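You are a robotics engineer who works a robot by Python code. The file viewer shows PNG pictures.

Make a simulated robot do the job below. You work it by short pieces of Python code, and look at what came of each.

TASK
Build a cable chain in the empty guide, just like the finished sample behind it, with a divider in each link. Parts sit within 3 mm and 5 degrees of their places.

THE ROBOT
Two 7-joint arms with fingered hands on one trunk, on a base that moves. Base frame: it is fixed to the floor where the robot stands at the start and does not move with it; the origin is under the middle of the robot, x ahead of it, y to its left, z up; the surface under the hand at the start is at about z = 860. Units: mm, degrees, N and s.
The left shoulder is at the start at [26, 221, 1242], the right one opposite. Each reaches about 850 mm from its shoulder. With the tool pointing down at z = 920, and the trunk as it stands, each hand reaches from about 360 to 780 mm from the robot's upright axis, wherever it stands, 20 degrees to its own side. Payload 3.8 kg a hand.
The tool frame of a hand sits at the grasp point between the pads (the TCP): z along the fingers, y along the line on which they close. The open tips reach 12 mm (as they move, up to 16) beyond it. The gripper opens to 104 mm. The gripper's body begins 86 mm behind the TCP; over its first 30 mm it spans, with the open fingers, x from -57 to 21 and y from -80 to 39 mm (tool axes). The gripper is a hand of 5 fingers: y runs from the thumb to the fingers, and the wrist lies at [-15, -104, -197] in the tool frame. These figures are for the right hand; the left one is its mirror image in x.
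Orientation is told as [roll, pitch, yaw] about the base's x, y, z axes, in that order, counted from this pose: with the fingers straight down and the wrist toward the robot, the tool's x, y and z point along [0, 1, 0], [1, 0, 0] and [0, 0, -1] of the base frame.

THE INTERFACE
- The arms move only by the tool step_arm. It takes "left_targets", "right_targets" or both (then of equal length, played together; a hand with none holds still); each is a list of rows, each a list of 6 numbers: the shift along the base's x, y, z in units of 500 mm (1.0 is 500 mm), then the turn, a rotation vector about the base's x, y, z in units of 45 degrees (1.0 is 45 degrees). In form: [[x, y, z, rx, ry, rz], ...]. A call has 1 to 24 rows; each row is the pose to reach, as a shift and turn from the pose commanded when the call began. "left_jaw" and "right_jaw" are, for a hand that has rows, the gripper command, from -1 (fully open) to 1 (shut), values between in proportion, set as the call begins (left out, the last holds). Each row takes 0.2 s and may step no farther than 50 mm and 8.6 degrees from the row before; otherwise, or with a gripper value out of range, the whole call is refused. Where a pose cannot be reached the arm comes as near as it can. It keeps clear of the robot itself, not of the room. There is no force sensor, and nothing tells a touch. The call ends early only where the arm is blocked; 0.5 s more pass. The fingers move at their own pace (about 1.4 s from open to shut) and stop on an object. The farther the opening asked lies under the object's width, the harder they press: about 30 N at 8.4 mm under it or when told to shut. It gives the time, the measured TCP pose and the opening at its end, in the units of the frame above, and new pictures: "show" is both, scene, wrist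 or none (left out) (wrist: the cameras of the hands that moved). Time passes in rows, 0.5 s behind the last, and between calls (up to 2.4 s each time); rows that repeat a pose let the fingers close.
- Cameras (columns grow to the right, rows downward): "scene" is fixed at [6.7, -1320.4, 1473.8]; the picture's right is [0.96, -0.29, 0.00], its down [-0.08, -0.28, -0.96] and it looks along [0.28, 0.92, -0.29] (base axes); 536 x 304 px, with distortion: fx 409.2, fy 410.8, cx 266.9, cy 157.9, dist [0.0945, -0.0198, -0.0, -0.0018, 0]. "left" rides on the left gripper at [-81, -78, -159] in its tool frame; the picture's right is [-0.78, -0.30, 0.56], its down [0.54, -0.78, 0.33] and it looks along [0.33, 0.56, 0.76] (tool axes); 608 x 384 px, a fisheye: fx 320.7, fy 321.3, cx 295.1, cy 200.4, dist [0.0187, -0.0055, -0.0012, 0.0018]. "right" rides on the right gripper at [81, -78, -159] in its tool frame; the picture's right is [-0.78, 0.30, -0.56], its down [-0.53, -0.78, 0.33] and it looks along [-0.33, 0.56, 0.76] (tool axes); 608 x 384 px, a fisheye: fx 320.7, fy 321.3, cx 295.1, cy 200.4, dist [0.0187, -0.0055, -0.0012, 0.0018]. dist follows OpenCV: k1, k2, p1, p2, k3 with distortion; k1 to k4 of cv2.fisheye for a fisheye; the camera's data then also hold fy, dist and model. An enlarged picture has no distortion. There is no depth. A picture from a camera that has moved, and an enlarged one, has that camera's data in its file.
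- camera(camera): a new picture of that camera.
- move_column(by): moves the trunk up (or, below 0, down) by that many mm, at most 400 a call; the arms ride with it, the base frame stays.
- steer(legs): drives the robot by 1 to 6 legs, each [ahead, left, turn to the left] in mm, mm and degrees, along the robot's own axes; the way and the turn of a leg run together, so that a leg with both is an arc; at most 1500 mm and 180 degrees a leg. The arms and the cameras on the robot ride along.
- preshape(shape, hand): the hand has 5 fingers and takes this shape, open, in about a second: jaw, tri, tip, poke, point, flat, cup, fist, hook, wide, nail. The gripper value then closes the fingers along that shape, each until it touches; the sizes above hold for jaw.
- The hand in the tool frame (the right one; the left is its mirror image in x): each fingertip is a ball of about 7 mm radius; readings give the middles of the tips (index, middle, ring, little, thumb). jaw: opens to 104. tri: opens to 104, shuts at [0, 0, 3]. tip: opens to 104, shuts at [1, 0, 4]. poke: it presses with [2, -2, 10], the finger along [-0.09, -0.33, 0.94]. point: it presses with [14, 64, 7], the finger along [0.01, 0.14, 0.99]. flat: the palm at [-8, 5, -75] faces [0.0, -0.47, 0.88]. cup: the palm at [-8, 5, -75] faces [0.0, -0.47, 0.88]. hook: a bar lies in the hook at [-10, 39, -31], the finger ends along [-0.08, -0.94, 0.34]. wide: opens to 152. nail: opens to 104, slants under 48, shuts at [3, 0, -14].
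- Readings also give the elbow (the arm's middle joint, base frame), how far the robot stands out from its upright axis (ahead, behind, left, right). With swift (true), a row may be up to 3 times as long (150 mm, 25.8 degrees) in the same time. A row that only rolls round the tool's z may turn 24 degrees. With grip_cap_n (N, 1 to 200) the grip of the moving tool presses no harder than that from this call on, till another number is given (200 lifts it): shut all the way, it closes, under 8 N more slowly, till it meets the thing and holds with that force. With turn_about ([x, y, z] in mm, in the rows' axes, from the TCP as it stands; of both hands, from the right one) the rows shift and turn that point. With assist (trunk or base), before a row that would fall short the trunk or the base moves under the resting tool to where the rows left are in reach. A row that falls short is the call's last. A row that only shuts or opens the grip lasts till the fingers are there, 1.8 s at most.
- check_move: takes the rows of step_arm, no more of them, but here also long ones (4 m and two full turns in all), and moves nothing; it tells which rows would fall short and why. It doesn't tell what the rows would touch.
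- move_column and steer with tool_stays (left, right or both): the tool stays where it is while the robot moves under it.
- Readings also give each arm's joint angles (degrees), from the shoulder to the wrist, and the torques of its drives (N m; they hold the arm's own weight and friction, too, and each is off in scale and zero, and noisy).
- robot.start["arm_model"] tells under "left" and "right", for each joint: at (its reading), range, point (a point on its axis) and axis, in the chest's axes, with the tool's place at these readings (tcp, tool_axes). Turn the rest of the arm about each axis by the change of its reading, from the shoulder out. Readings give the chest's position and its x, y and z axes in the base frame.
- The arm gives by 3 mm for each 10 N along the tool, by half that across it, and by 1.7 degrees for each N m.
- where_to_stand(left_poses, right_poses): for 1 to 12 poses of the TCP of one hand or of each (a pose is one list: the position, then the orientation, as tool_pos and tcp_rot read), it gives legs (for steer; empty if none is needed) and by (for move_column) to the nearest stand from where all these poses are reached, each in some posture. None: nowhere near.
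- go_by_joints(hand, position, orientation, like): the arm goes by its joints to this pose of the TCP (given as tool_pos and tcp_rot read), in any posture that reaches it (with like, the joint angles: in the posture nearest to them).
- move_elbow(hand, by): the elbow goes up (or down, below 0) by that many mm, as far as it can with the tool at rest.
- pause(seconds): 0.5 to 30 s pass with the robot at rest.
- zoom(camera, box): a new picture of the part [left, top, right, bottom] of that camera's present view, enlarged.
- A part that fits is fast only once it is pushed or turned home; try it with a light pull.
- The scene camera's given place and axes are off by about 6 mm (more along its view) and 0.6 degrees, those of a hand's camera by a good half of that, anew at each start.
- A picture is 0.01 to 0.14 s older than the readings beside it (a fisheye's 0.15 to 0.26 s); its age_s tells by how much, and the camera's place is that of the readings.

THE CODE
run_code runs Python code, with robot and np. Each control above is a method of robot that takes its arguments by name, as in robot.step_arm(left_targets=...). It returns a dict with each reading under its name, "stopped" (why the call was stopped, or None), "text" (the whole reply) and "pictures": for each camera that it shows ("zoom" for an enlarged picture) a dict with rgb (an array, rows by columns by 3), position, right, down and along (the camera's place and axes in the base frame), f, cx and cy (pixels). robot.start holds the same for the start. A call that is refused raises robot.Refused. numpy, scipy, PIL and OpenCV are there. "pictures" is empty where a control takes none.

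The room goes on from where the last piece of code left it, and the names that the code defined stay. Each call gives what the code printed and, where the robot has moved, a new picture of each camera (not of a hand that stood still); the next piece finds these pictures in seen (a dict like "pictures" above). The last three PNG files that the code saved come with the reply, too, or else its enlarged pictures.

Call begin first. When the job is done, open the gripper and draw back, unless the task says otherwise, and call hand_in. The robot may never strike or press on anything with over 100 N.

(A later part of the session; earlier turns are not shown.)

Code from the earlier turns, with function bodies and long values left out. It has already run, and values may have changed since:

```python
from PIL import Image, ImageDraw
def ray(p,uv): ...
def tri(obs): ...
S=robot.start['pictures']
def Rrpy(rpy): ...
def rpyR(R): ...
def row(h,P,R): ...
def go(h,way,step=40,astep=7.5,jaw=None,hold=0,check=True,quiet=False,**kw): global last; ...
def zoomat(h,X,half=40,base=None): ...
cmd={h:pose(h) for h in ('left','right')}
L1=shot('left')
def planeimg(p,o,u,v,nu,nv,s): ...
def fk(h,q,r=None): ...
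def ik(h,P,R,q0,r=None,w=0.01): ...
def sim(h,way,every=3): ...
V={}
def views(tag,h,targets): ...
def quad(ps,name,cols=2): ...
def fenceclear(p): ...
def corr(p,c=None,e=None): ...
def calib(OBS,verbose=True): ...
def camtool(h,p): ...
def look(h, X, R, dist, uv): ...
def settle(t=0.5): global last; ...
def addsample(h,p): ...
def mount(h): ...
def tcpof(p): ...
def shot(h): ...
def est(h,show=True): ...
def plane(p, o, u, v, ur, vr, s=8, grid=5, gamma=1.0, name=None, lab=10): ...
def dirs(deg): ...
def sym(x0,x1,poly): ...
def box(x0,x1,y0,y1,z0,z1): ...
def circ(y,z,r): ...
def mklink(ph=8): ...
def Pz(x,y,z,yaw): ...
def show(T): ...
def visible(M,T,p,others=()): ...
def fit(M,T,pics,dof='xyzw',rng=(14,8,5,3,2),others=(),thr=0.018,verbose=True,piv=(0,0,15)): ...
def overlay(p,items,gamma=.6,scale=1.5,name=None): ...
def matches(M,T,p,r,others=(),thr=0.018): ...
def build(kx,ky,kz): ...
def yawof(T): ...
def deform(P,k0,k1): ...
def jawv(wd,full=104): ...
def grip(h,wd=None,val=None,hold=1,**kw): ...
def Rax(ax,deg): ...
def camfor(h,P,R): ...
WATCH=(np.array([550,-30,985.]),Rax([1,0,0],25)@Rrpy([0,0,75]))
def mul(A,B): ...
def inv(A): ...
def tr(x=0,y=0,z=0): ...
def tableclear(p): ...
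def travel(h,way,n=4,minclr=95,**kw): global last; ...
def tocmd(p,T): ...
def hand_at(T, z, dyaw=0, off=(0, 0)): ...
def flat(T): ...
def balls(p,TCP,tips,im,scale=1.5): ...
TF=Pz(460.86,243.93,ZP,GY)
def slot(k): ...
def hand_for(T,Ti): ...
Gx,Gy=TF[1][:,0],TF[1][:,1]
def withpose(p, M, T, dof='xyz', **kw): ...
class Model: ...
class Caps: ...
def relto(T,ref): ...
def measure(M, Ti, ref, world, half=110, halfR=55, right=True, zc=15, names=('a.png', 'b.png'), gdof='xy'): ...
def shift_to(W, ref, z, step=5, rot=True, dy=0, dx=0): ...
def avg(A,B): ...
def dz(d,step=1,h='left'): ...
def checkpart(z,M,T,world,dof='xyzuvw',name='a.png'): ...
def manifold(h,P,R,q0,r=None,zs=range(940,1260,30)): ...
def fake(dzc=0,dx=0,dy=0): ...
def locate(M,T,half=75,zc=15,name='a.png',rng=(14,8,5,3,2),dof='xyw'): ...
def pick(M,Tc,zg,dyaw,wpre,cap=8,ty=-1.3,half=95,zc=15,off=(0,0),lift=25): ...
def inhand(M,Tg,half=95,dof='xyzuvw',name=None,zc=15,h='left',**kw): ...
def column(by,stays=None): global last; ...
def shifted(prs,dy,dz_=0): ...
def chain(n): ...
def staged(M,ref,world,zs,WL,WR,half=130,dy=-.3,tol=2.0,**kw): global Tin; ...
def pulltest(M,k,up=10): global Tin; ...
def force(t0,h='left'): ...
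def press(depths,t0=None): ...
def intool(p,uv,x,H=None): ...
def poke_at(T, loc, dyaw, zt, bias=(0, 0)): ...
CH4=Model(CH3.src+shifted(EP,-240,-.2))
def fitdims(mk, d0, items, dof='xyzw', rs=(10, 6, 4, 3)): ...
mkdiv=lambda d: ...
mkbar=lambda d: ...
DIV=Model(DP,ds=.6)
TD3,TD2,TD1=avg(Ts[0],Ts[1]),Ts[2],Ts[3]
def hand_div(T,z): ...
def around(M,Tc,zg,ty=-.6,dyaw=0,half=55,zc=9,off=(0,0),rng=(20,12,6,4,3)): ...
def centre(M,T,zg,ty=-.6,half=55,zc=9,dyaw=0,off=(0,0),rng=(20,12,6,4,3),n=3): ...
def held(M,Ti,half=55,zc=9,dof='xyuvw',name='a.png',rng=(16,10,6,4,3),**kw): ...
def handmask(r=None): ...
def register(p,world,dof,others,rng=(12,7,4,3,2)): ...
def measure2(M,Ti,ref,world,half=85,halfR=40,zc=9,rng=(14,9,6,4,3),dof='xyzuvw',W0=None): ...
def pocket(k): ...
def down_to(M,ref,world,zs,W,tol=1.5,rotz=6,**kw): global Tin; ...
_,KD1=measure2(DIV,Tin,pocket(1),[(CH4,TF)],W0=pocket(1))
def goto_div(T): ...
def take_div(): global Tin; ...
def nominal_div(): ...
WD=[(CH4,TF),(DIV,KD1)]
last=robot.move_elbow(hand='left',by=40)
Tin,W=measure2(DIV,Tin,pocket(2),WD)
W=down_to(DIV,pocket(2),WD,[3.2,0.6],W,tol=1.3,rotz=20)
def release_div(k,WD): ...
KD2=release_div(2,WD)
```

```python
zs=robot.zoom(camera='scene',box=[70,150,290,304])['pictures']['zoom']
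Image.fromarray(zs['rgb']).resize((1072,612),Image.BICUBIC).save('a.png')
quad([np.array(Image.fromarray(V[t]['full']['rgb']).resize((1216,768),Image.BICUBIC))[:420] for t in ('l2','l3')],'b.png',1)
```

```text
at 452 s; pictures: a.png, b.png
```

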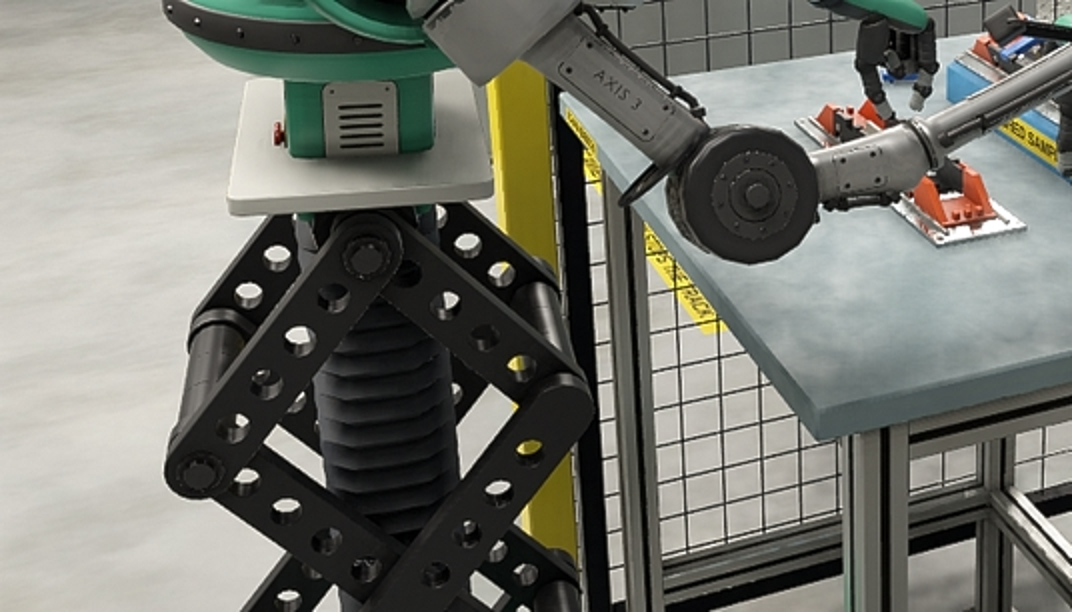

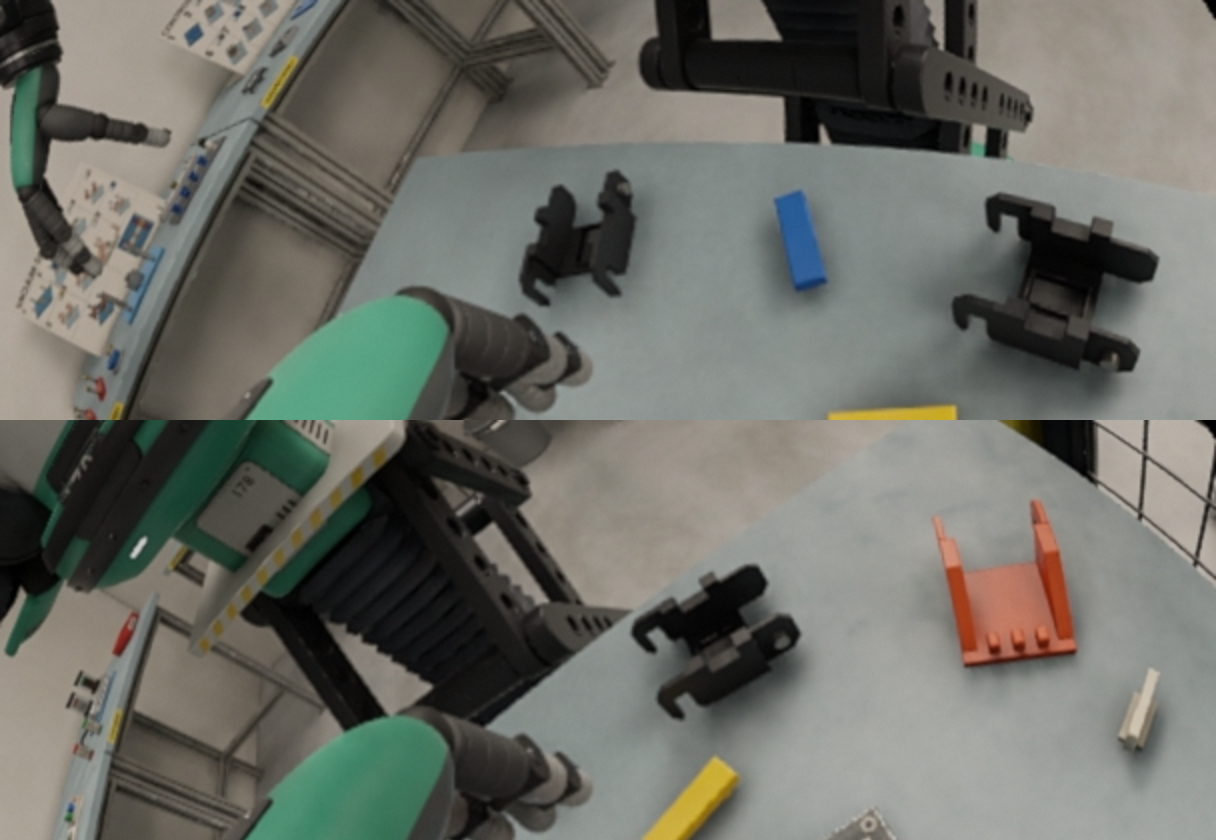

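```python
def ony(p,uv,y):
    d=ray(p,np.array(uv)/2)[0]; return p['position']+d*(y-p['position'][1])/d[1]
for nm,uv,y in [('top',(367,255),-125),('front',(565,402),-125),('front edge',(593,405),-125),('rear',(196,470),-125),('plat rear',(228,205),-150),('plat front',(495,188),-150),('chest front',(487,82),-221)]: print(nm,ony(zs,uv,y))
print(tri([(corr(V['l2']['full']),np.array((900,78))/2),(corr(V['l3']['full']),np.array((540,638-420))/2)]))
def fake2(dzc,tilt,xc):
    r=dict(last); r['chest position']=[xc,0,1243.5+dzc]; c,s=np.cos(np.radians(tilt)),np.sin(np.radians(tilt)); r['chest axes']=[[c,0,-s],[0,1,0],[s,0,c]]; return r
for dzc,tilt,xc in ((-80,6.5,3),(-130,9,14),(-170,11,24)):
  for zz in (880,925):
    print(dzc,zz); manifold('left',np.array([746,411,zz]),Rrpy([0,0,12.5]),[60,25,-5,35,20,-60,0],fake2(dzc,tilt,xc),range(1000,1180,40))
```

```text
top [ -33.05 -125.    957.42]
front [ 105.56 -125.    811.86]
front edge [ 127.41 -125.    805.62]
rear [-169.92 -125.    799.26]
plat rear [-122.23 -150.   1018.55]
plat front [  62.18 -150.   1009.84]
chest front [  58.57 -221.   1115.7 ]
(array([127.72, 116.64, 817.65]), array([1.66, 1.66]))
-80 880
-80 925
-130 880
   ze 1080 q [ 91.  31. -70.  28.  67. -54.  10.] elb [ 316.  349. 1080.] clr 221 185
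-130 925
   ze 1080 q [ 88.  28. -40.  29.  42. -64.   5.] elb [ 320.  339. 1080.] clr 232 185
-170 880
   ze 1000 q [ 81.  19.  -2.  38.  10. -72.  -2.] elb [ 333.  317. 1000.] clr 257 105
   ze 1040 q [ 92.  35. -60.  38.  58. -62.  13.] elb [ 315.  369. 1040.] clr 204 145
   ze 1080 q [105.  37. -99.  38.  87. -53.  16.] elb [ 313.  375. 1080.] clr 198 185
-170 925
   ze 1040 q [ 90.  29. -33.  36.  36. -72.   6.] elb [ 327.  347. 1040.] clr 227 145
   ze 1080 q [103.  36. -79.  36.  73. -62.  13.] elb [ 316.  369. 1080.] clr 203 185
at 452 s; pictures: none, as the robot has not moved
```

```python
print('rack joint',tri([(corr(dict(S['left'],h='left')),np.array((560,100))/2),(corr(L1),np.array((437,105))/2)]))
travel('right',[([520,-220,1080],Rax([1,0,0],10)@Rrpy([0,0,60])),([500,-300,1190],[0,0,40])])
last=robot.move_elbow(hand='right',by=60); print(last['right_elbow'])
travel('left',[([490,160,1010],[0,0,7]),([590,330,1080],[0,0,10]),([660,410,1130],[0,0,12.5])],minclr=108,n=3)
```

```text
rack joint (array([869.38, 414.68, 934.55]), array([2.89, 2.89]))
right t=456.2 pos [501.4, -299.1, 1189.3] rot [0.1, 0.0, 40.0] w 103.6 q [58.5, 47.7, -12.9, 96.3, 75.1, -102.6, -13.3] stopped None
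   err [ 1.4  0.9 -0.7] [ 0.08  0.06 -0.  ] elbow [209.3, -433.5, 1149.8] clr 954 269
[169.9, -473.5, 1216.2]
left t=462.2 pos [659.9, 409.1, 1131.7] rot [0.1, -0.1, 12.3] w 17.9 q [70.5, 35.0, -22.0, 61.0, 33.2, -85.1, 9.9] stopped None
   err [-0.1 -0.9  1.7] [ 0.12 -0.08 -0.2 ] elbow [263.5, 377.3, 1175.0] clr 168 280
at 462 s; pictures: scene, right, left
```

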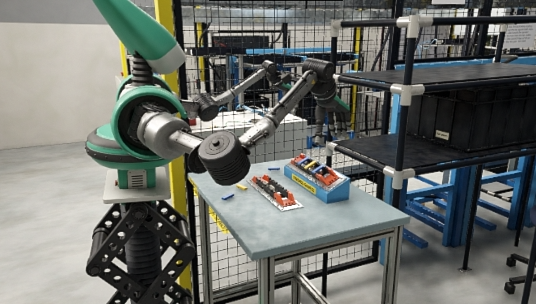

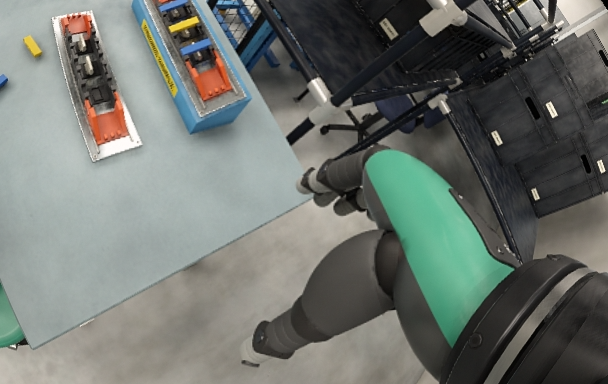

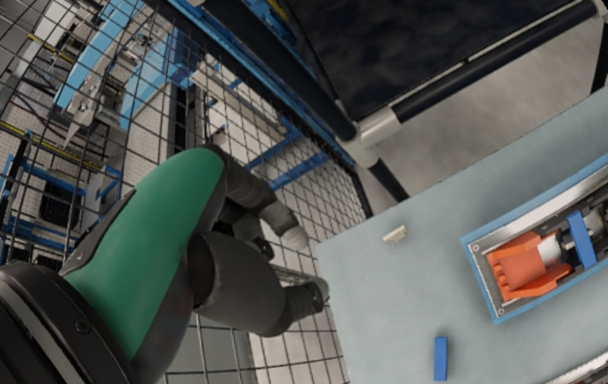

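```python
column(-90); column(-70)
way=[hand_at(TD1,90),hand_at(TD1,60),hand_at(TD1,16)]
print(robot.check_move(left_targets=[row('left',P,R) for P,R in way])['text'])
sim('left',way,2)
```

```text
column None
left moved [ -1.1  -0.8 -91.8] [281.1, 375.9, 1053.7] [0.1, 0.0, 12.4] clr 179 159
right moved [  1.1  -1.7 -89.7] [195.8, -467.5, 1085.3] [0.0, -0.1, 40.0] clr 988 217
[12.0, 0.2, 1153.5] [0.99, 0.0, -0.1409] [-225.0, 232.0]
column None
left moved [  0.9  -0.3 -71.3] [300.2, 371.8, 958.8] [-0.3, 0.0, 12.4] clr 194 64
right moved [ -2.7   0.3 -69.4] [214.5, -466.8, 992.0] [0.0, -0.3, 40.1] clr 988 129
[39.1, -0.9, 1076.5] [0.9718, 0.0, -0.2357] [-155.0, 302.0]
every row is in reach
left fingertips at the last pose, as now bent (base frame): [[762.0, 416.0, 875.0], [740.0, 419.0, 927.0], [733.0, 435.0, 935.0], [730.0, 445.0, 941.0], [727.0, 408.0, 876.0]]
[688. 410. 964.] [-0. -0. 12.] e0.0 q [ 75.  30.  -8.  69.  23. -93.   5.] elb [316. 363. 973.] clr 210 wr [ 583.  403. 1161.] clr 201
[746. 411. 953.] [ 0.  0. 12.] e0.0 q [ 88.  25. -12.  43.  20. -80.   1.] elb [ 344.  336. 1025.] clr 240 wr [ 641.  404. 1151.] clr 206
[746. 411. 901.] [ 0.  0. 12.] e0.0 q [ 81.  25. -11.  47.  20. -77.   2.] elb [336. 338. 993.] clr 237 wr [ 641.  404. 1099.] clr 206
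[746. 411. 879.] [ 0.  0. 12.] e0.0 q [ 79.  25. -11.  47.  21. -75.   2.] elb [332. 338. 981.] clr 236 wr [ 641.  404. 1077.] clr 206
at 466 s; pictures: scene, right, left
```

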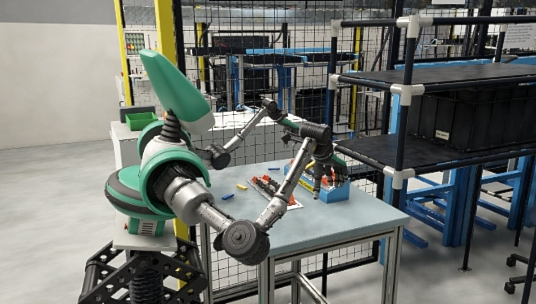

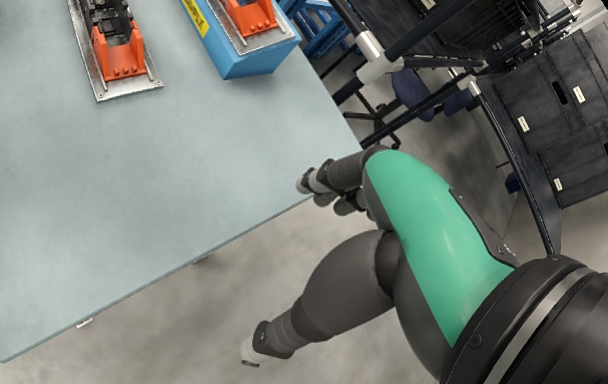

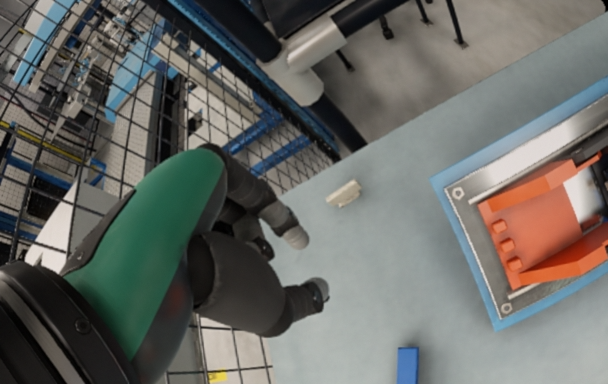

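```python
last=robot.move_elbow(hand='left',by=70); settle(); print(last['left_elbow'],fenceclear(last['left_elbow']))
travel('left',[hand_at(TD1,95)],minclr=108,n=2)
Tin=goto_div(TD1)
```

```text
[261.2, 444.4, 1019.2] 114.65513507907093
left t=470.2 pos [745.6, 411.9, 957.7] rot [0.1, 0.1, 12.4] w 17.9 q [95.4, 34.5, -43.3, 42.8, 45.9, -75.1, 10.0] stopped None
   err [-0.27  0.57 -0.6 ] [0.08 0.12 0.27] elbow [332.0, 370.0, 1057.2] clr 205 162
left t=471.5 pos [746.3, 412.7, 923.5] rot [0.1, 0.1, 12.4] w 17.9 q [90.9, 35.3, -42.8, 44.6, 45.7, -72.1, 11.0] stopped None
   err [0.43 1.37 0.2 ] [0.08 0.12 0.27] elbow [325.8, 376.2, 1034.7] clr 198 140
fit [746.22 412.33 863.30] rpy [0.00 0.00 12.53] n 333 / 367 med 1.00 inl 0.70
cmd frame [744.59 410.20 863.42] rpy [0.00 0.00 12.33]
left t=473.7 pos [745.2, 411.4, 879.4] rot [0.1, 0.1, 12.4] w 17.9 q [86.5, 37.5, -45.6, 47.8, 48.0, -68.0, 13.6] stopped None
   err [ 0.02  1.08 -0.52] [0.08 0.12 0.07] elbow [316.0, 381.1, 1012.8] clr 192 118
fit [745.98 412.08 864.34] rpy [0.00 0.00 12.88] n 365 / 415 med 0.89 inl 0.63
in tool [-0.7   0.98 17.14] corr [-0.66  1.53  0.64]
fit [745.32 411.26 863.68] rpy [0.00 0.00 13.11] n 324 / 371 med 0.83 inl 0.68
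in tool [-0.39 -0.86 15.58] corr [-0.37 -0.3  -0.92]
at 475 s; pictures: scene, left, b.png, a.png
```

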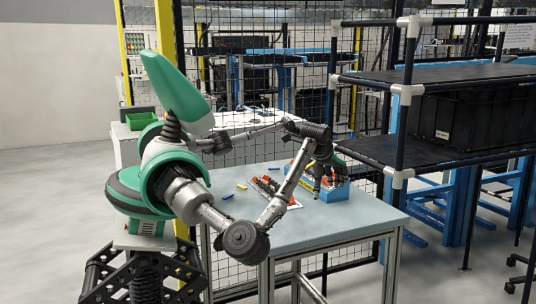

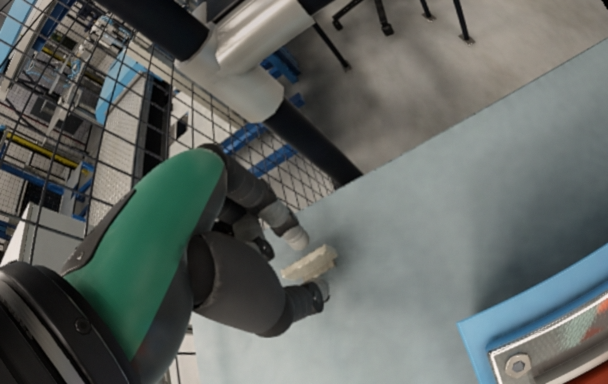

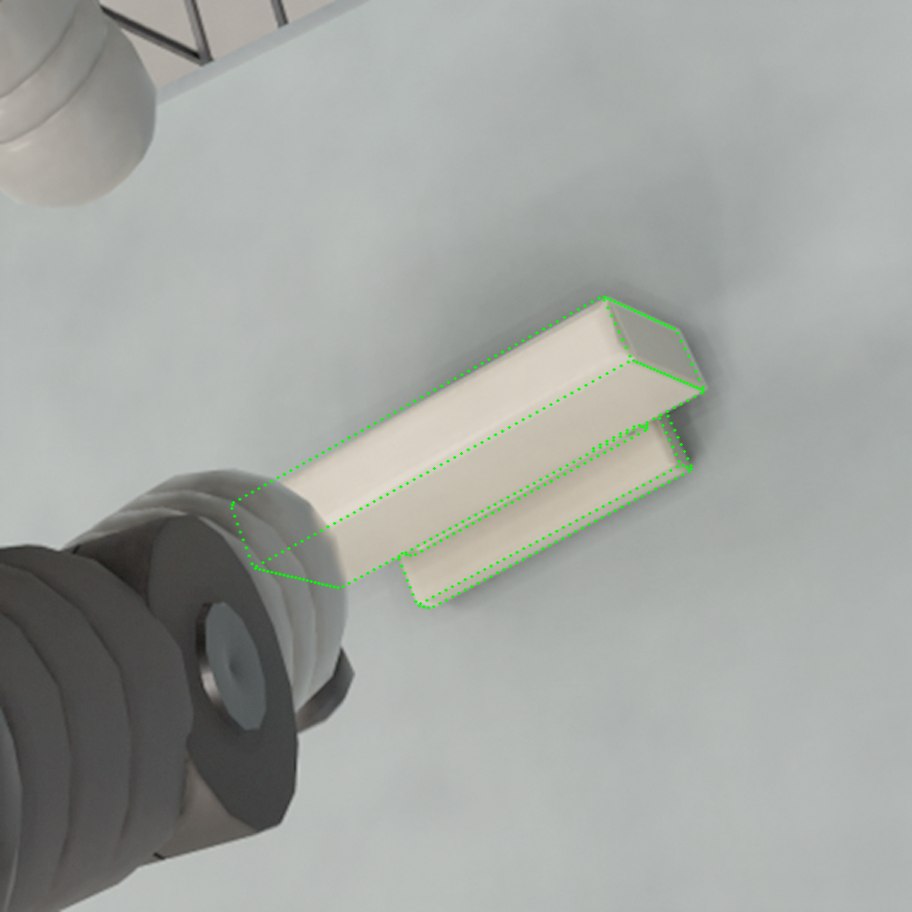

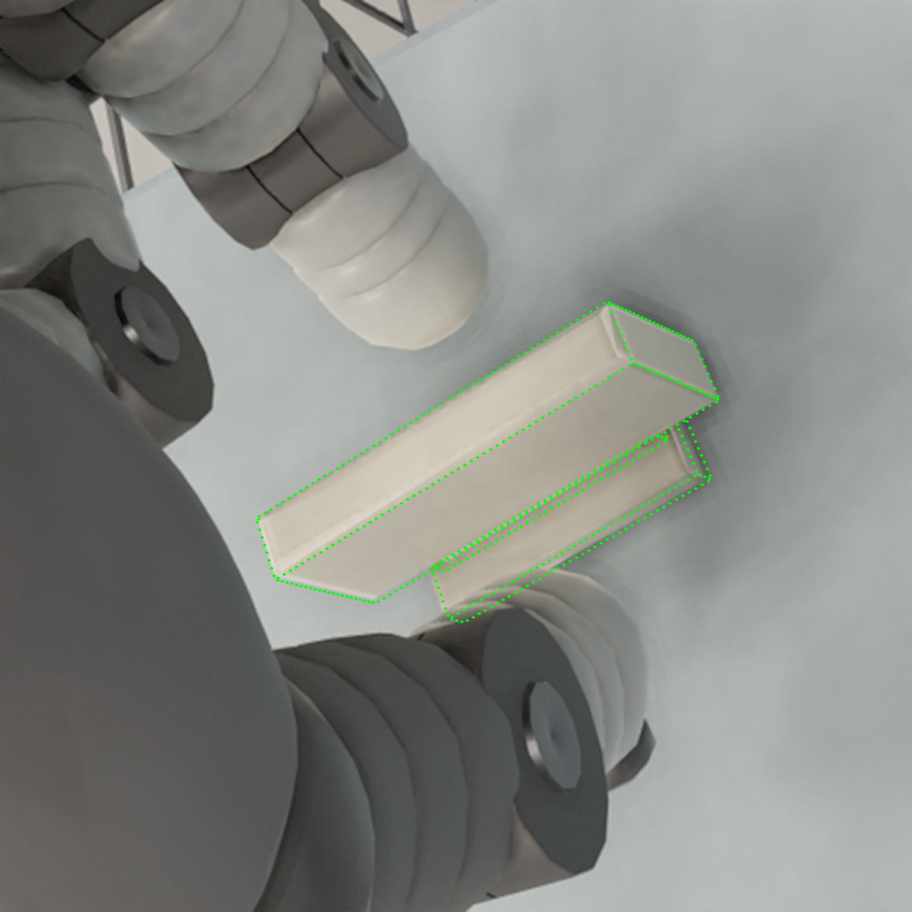

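```python
dz(.6); Tin=mul(tr(0,0,.6),Tin)
take_div()
```

```text
w 10.1 [[-1.7, 12.1, 3.7], [9.2, -4.4, -47.4], [25.7, -7.3, -54.9], [36.3, -6.9, -61.7], [-1.1, -13.2, 2.9]]
w 4.7 [[-2.0, 6.4, 3.5], [8.9, -2.0, -57.1], [25.4, -6.4, -63.5], [35.7, -6.7, -68.8], [0.0, -9.0, 1.8]]
fit [744.00 411.51 863.48] rpy [1.83 1.80 7.91] n 189 / 221 med 0.28 inl 0.78
in tool [ 0.17 -2.26 16.18] yaw -4.39 tilt [1.78 1.63]
3.1 [[-2.0, 6.4, 3.5], [8.9, -2.0, -57.1], [24.7, -5.0, -64.3], [35.7, -6.7, -68.8], [-1.2, -9.3, 3.4]]
fit [744.21 412.32 883.51] rpy [1.58 2.62 9.26] n 174 / 199 med 0.51 inl 0.86
in tool [ 0.51 -2.43 16.18] yaw -3.03 tilt [1.49 2.49]
at 482 s; pictures: scene, left, b.png, a.png
```

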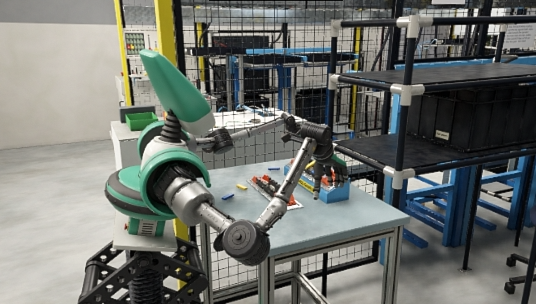

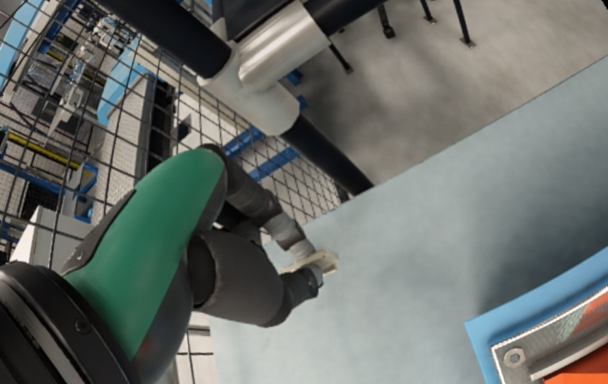

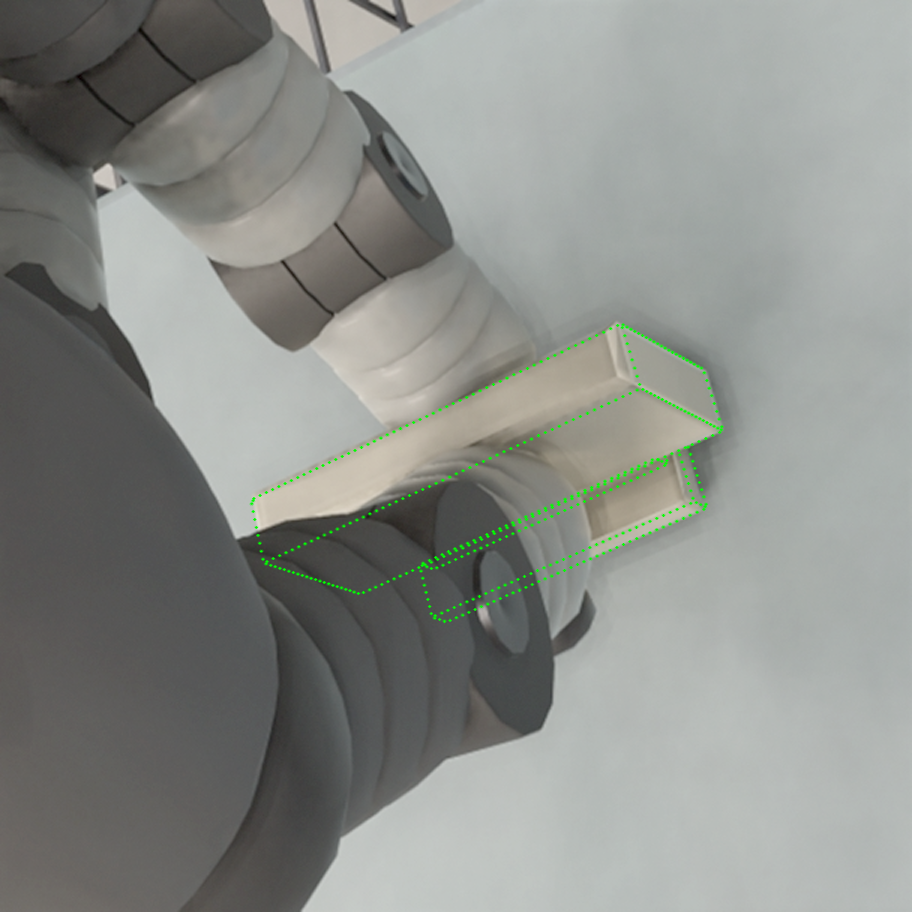

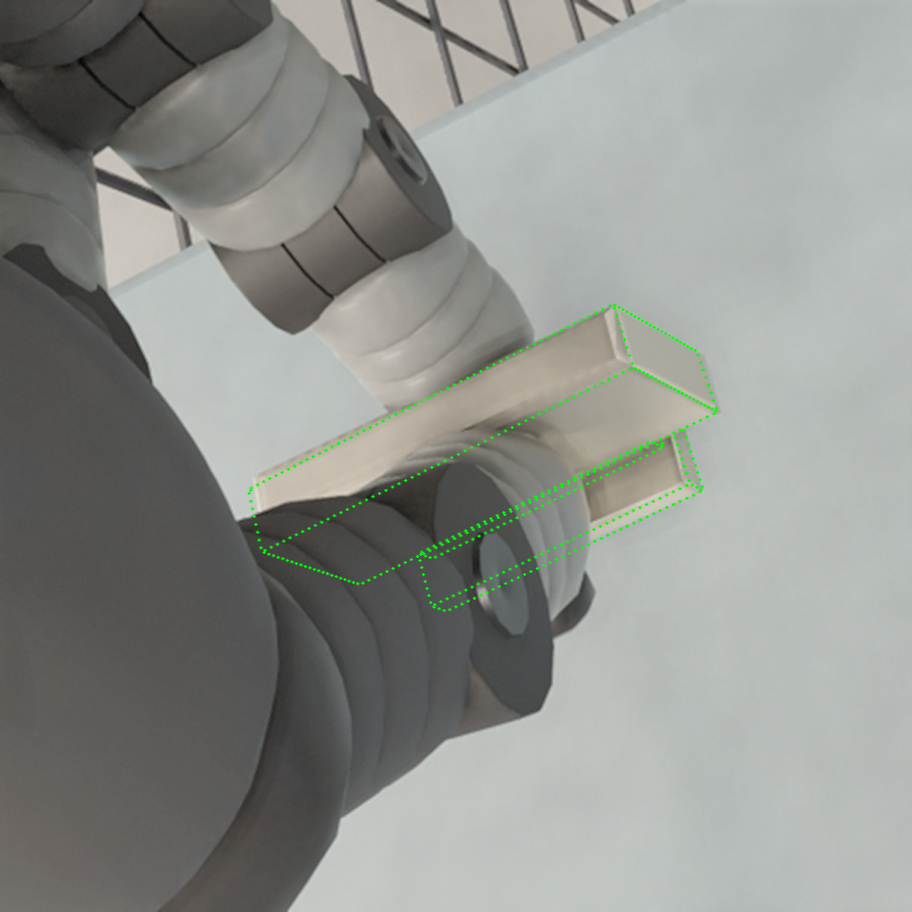

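```python
P,R=cmd['left']
travel('left',[(P+[-5,0,50],R),([675,408,960],R)],step=20,n=2,minclr=105)
column(80); column(80)
Tin,z,W=held(DIV,Tin)
```

```text
left t=486.0 pos [673.8, 407.3, 959.7] rot [0.1, 0.1, 12.4] w 4.2 q [83.2, 50.4, -40.0, 73.9, 51.4, -83.2, 21.3] stopped None
   err [-1.2 -0.7 -0.3] [0.08 0.12 0.07] elbow [273.7, 435.4, 1015.7] clr 130 121
column None
left moved [ 0.4  2.2 78.9] [274.7, 390.5, 1085.7] [0.4, 0.1, 12.5] clr 163 191
right moved [ 1.5 -0.5 78.8] [204.2, -453.1, 1078.9] [0.2, -0.2, 40.0] clr 974 206
[7.7, -0.1, 1160.4] [0.9914, 0.0, -0.1311] [-235.0, 222.0]
column None
left moved [ 0.7 -0.6 80.5] [279.1, 357.6, 1172.6] [0.3, 0.0, 12.3] clr 193 278
right moved [-2.3 -0.1 80.5] [200.6, -444.2, 1157.1] [0.1, -0.1, 40.0] clr 965 279
[-14.7, 0.3, 1241.4] [0.9984, 0.0, -0.0558] [-315.0, 142.0]
fit [673.01 410.02 1103.21] rpy [1.65 1.87 11.41] n 162 / 205 med 0.49 inl 0.81
in tool [ 0.21 -2.08 16.18] yaw -0.79 tilt [1.37 1.86]
at 490 s; pictures: scene, right, left, a.png
```

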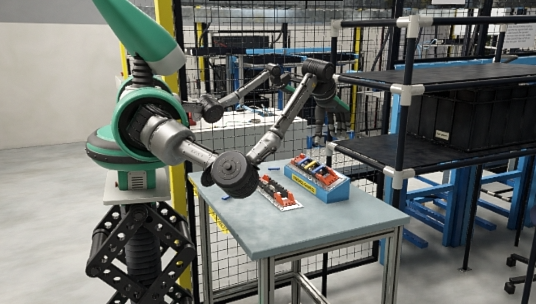

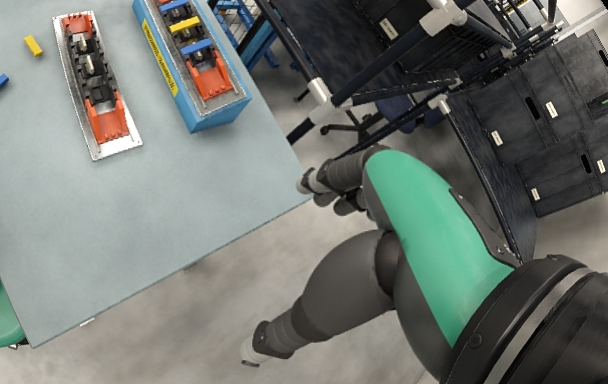

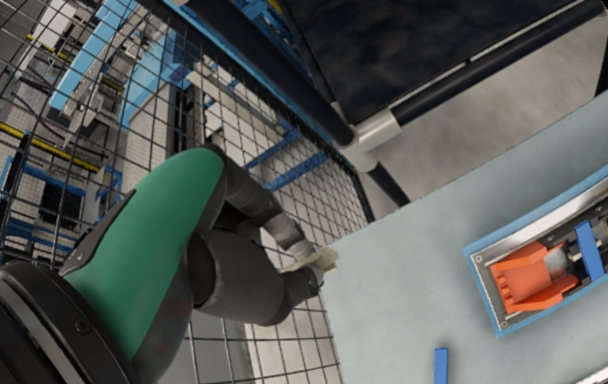

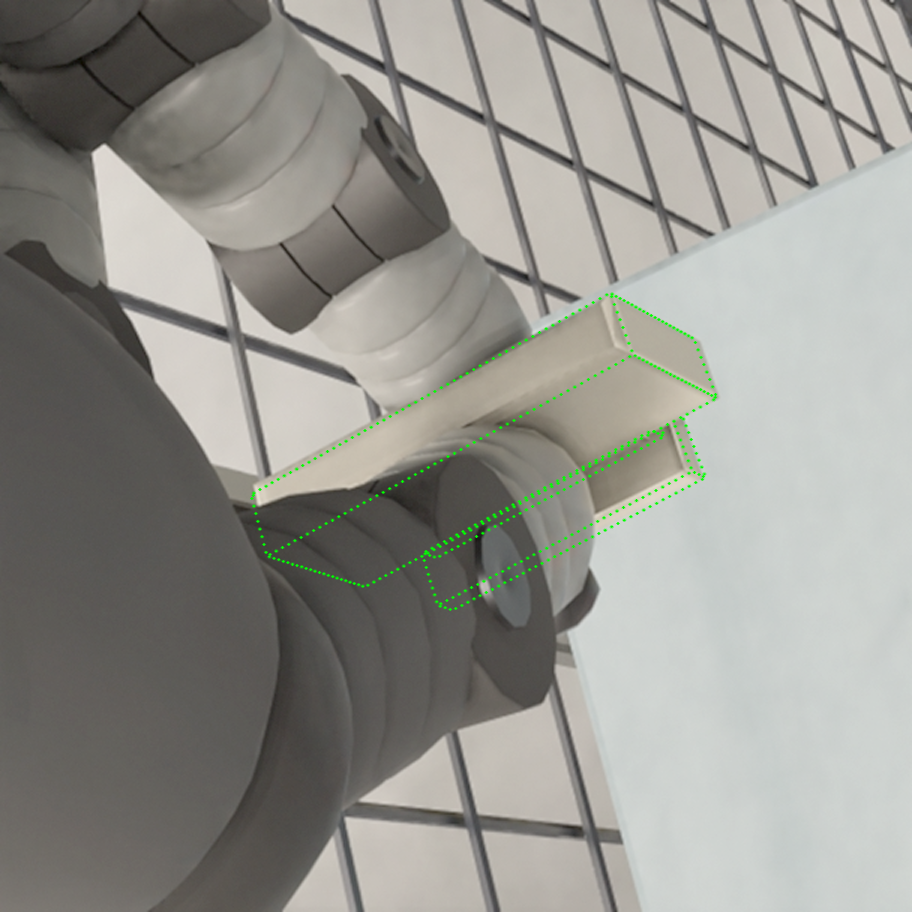

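```python
Tin=nominal_div()
H=hand_for(mul(pocket(3),tr(0,0,32)),Tin)
travel('left',[([560,370,1060],[0,0,10]),([490,220,990],[0,0,10]),(H[0]+[0,0,30],H[1]),H],step=22,astep=6,n=5,minclr=108)
WATCH3=(WATCH[0]+[6,-115,0],WATCH[1])
travel('right',[([530,-240,1060],Rax([1,0,0],12)@Rrpy([0,0,65])),WATCH3])
WD=[(CH4,TF),(DIV,KD1),(DIV,KD2)]
Tin,W=measure2(DIV,Tin,pocket(3),WD)
```

```text
left t=498.6 pos [482.7, 65.1, 921.2] rot [-1.0, -1.9, 10.3] w 4.2 q [24.7, 13.9, -37.7, 111.7, -4.1, -93.4, 48.2] stopped None
   err [-0.46  0.14  0.46] [0.09 0.06 0.41] elbow [152.8, 274.0, 982.2] clr 246 104
right t=501.8 pos [555.4, -144.9, 985.4] rot [6.8, -24.0, 73.3] w 103.6 q [43.9, 27.0, -18.4, 70.7, 91.0, -82.6, -61.3] stopped None
   err [-0.6  0.1  0.4] [-0.11 -0.04 -0.26] elbow [219.7, -343.9, 1059.1] clr 865 176
fit [482.00 64.95 905.93] rpy [-0.41 0.94 7.63] n 499 / 523 med 0.60 inl 0.80
OFF [-0.39 -0.02 33.23] [-0.41  0.94  0.77]  in tool [-0.05 -1.89 16.46]
at 502 s; pictures: scene, right, left, a.png, b.png
```

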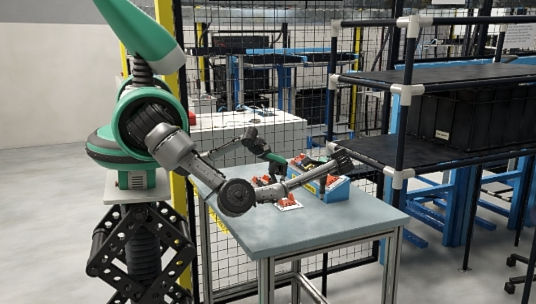

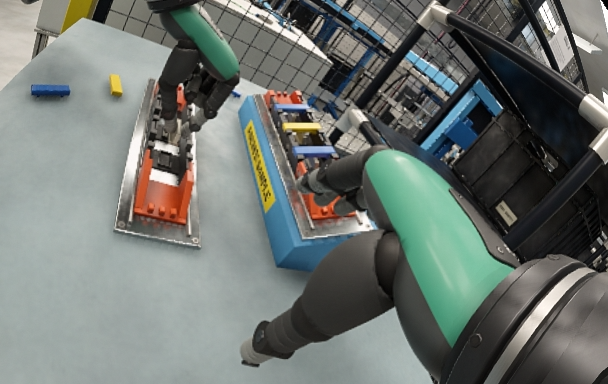

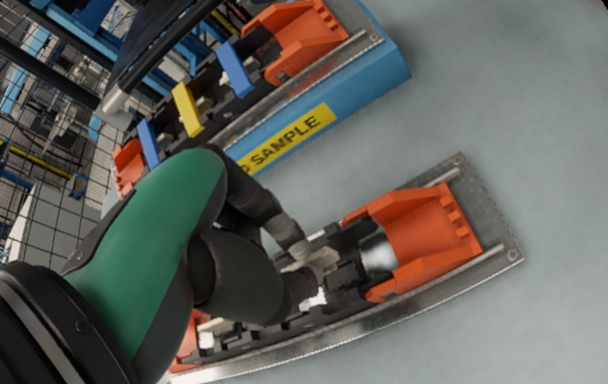

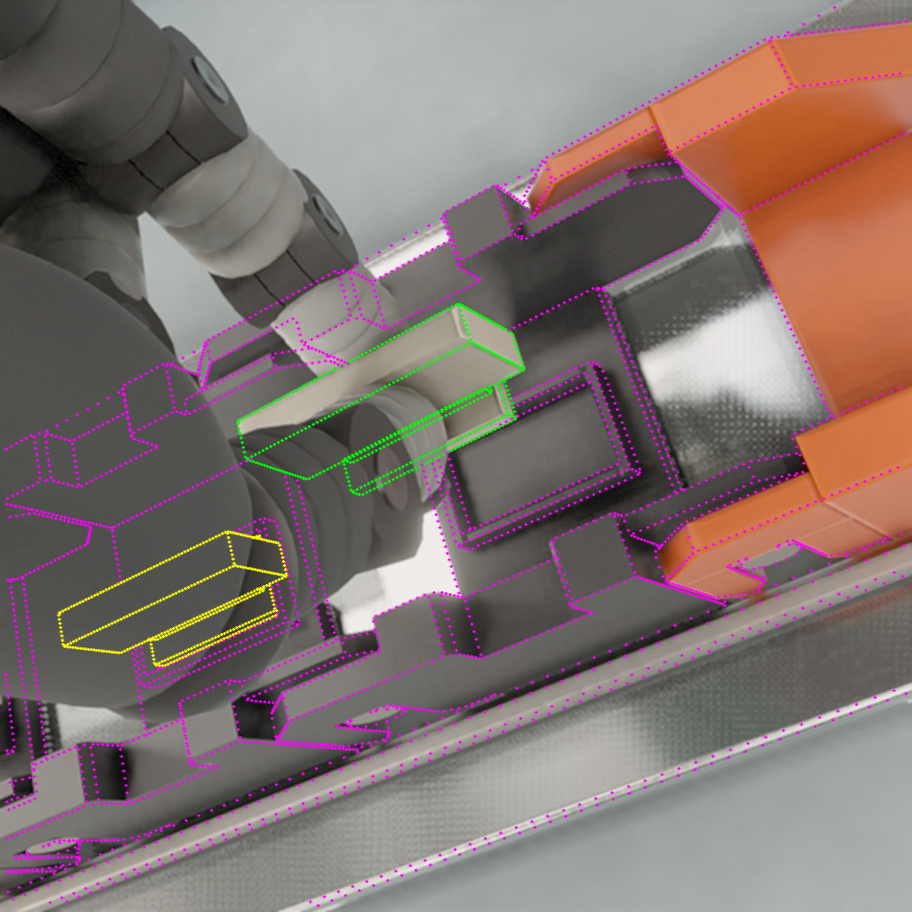

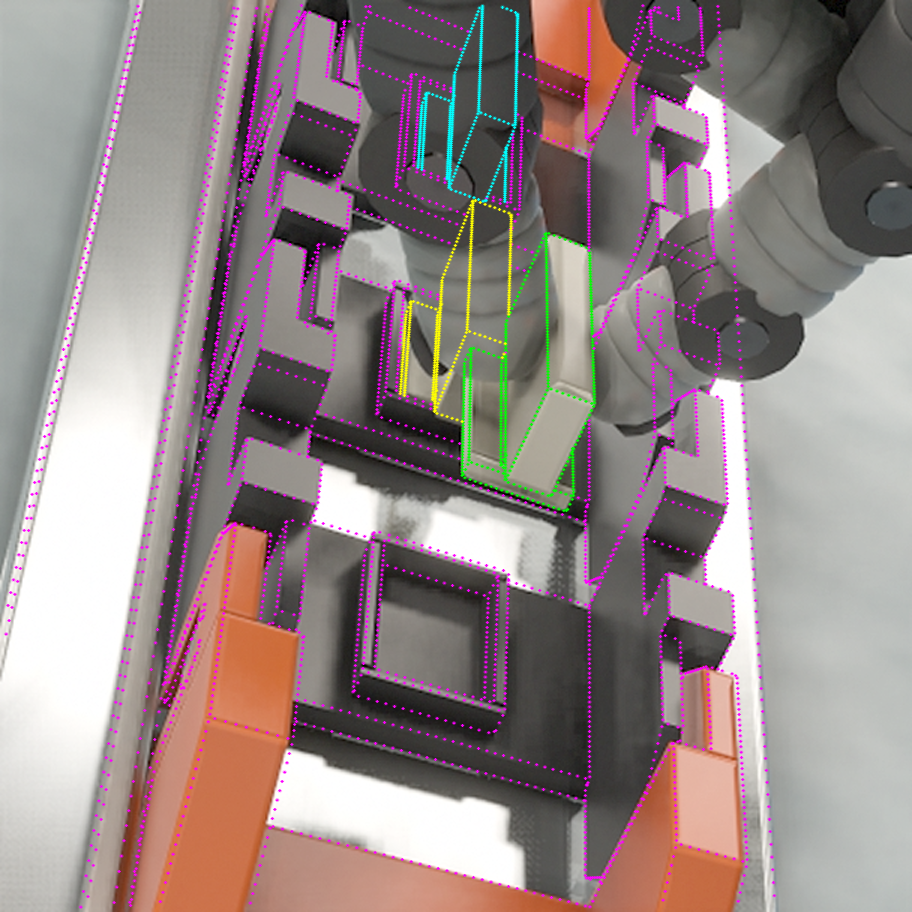

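```python
import inspect
last=robot.move_elbow(hand='left',by=40); settle()
print(last['text'])
Tin,W=measure2(DIV,Tin,pocket(3),WD)
```

```text
clock: 503.2
left_tool_pos: [481.9, 64.5, 921.4]
left_tcp_rot: [-1.1, -1.9, 10.2]
left_gripper_width: 4.2
left_shape: tip
left_fingertips: [[-0.3, 5.7, 4.0], [8.0, -1.0, -56.5], [25.4, -5.3, -64.1], [37.5, -5.5, -69.6], [-0.4, -8.9, 1.9]]
left_joint angles: [35.7, 24.7, -50.0, 111.5, 7.5, -92.9, 61.8]
left_joint torques: [11.28, -0.75, 5.05, 3.61, -0.66, 0.44, -0.26]
left_elbow: [191.1, 320.9, 1019.9]
right_tool_pos: [555.5, -145.0, 985.5]
right_tcp_rot: [6.7, -23.8, 73.3]
right_gripper_width: 103.6
right_shape: jaw
right_fingertips: [[6.4, 58.2, 3.5], [-11.2, 58.8, 4.0], [-27.9, 58.7, 0.3], [-42.5, 57.4, -19.7], [-0.4, -58.1, 1.8]]
right_joint angles: [43.9, 27.0, -18.4, 70.7, 91.0, -82.6, -61.3]
right_joint torques: [16.82, 3.41, 5.63, 6.67, 0.99, 0.5, 0.1]
right_elbow: [219.7, -343.9, 1059.1]
trunk travel left (down, up): [-315.0, 142.0]
robot x, y, heading: [-0.2, 1.7, 0.1]
stands out: [622.0, 324.0, 393.0, 413.0]
chest position: [-13.7, -0.8, 1243.6]
chest axes: [[0.9985, 0.0, -0.055], [0.0, 1.0, 0.0], [0.055, 0.0, 0.9985]]
fit [482.13 64.53 906.28] rpy [-0.52 0.61 7.87] n 508 / 545 med 0.75 inl 0.73
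OFF [-0.31 -0.45 33.58] [-0.53  0.61  1.02]  in tool [-0.21 -1.95 16.21]
at 503 s; pictures: scene, a.png, b.png
```

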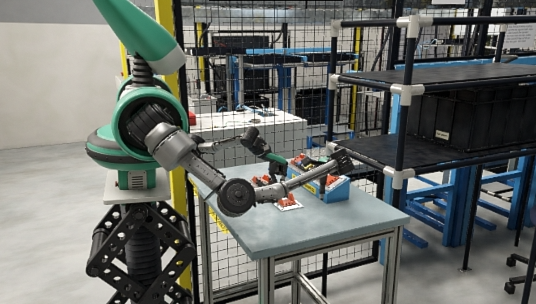

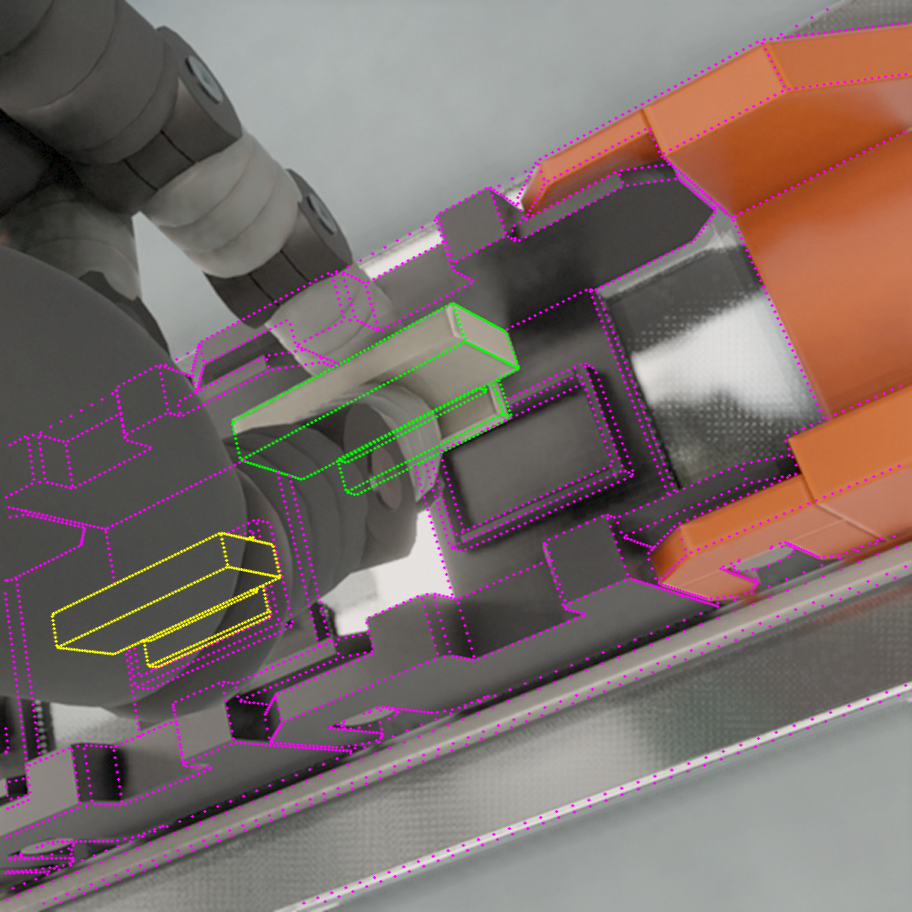

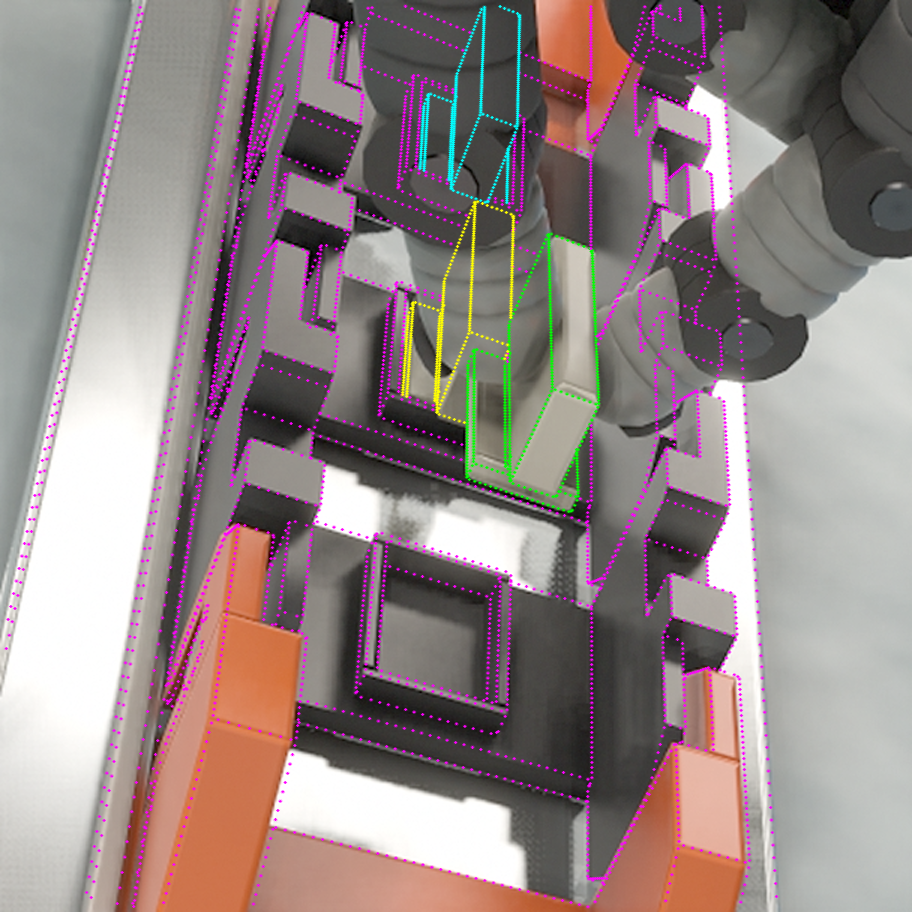

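```python
W=down_to(DIV,pocket(3),WD,[16,7],W,tol=2)
```

```text
w 4.2 elbow [188.2, 324.0, 1022.0]
fit [482.56 64.32 888.72] rpy [-0.28 0.63 6.33] n 520 / 553 med 0.58 inl 0.80
OFF [ 0.09 -0.71 16.02] [-0.28  0.63 -0.53]  in tool [-0.16 -1.87 16.48]
w 4.2 elbow [183.0, 326.3, 1012.4]
fit [483.20 64.58 879.51] rpy [0.03 -0.08 6.62] n 524 / 552 med 0.72 inl 0.78
OFF [ 0.76 -0.53  6.81] [ 0.03 -0.08 -0.24]  in tool [-0.25 -1.89 16.42]
at 509 s; pictures: scene, left, a.png, b.png
```

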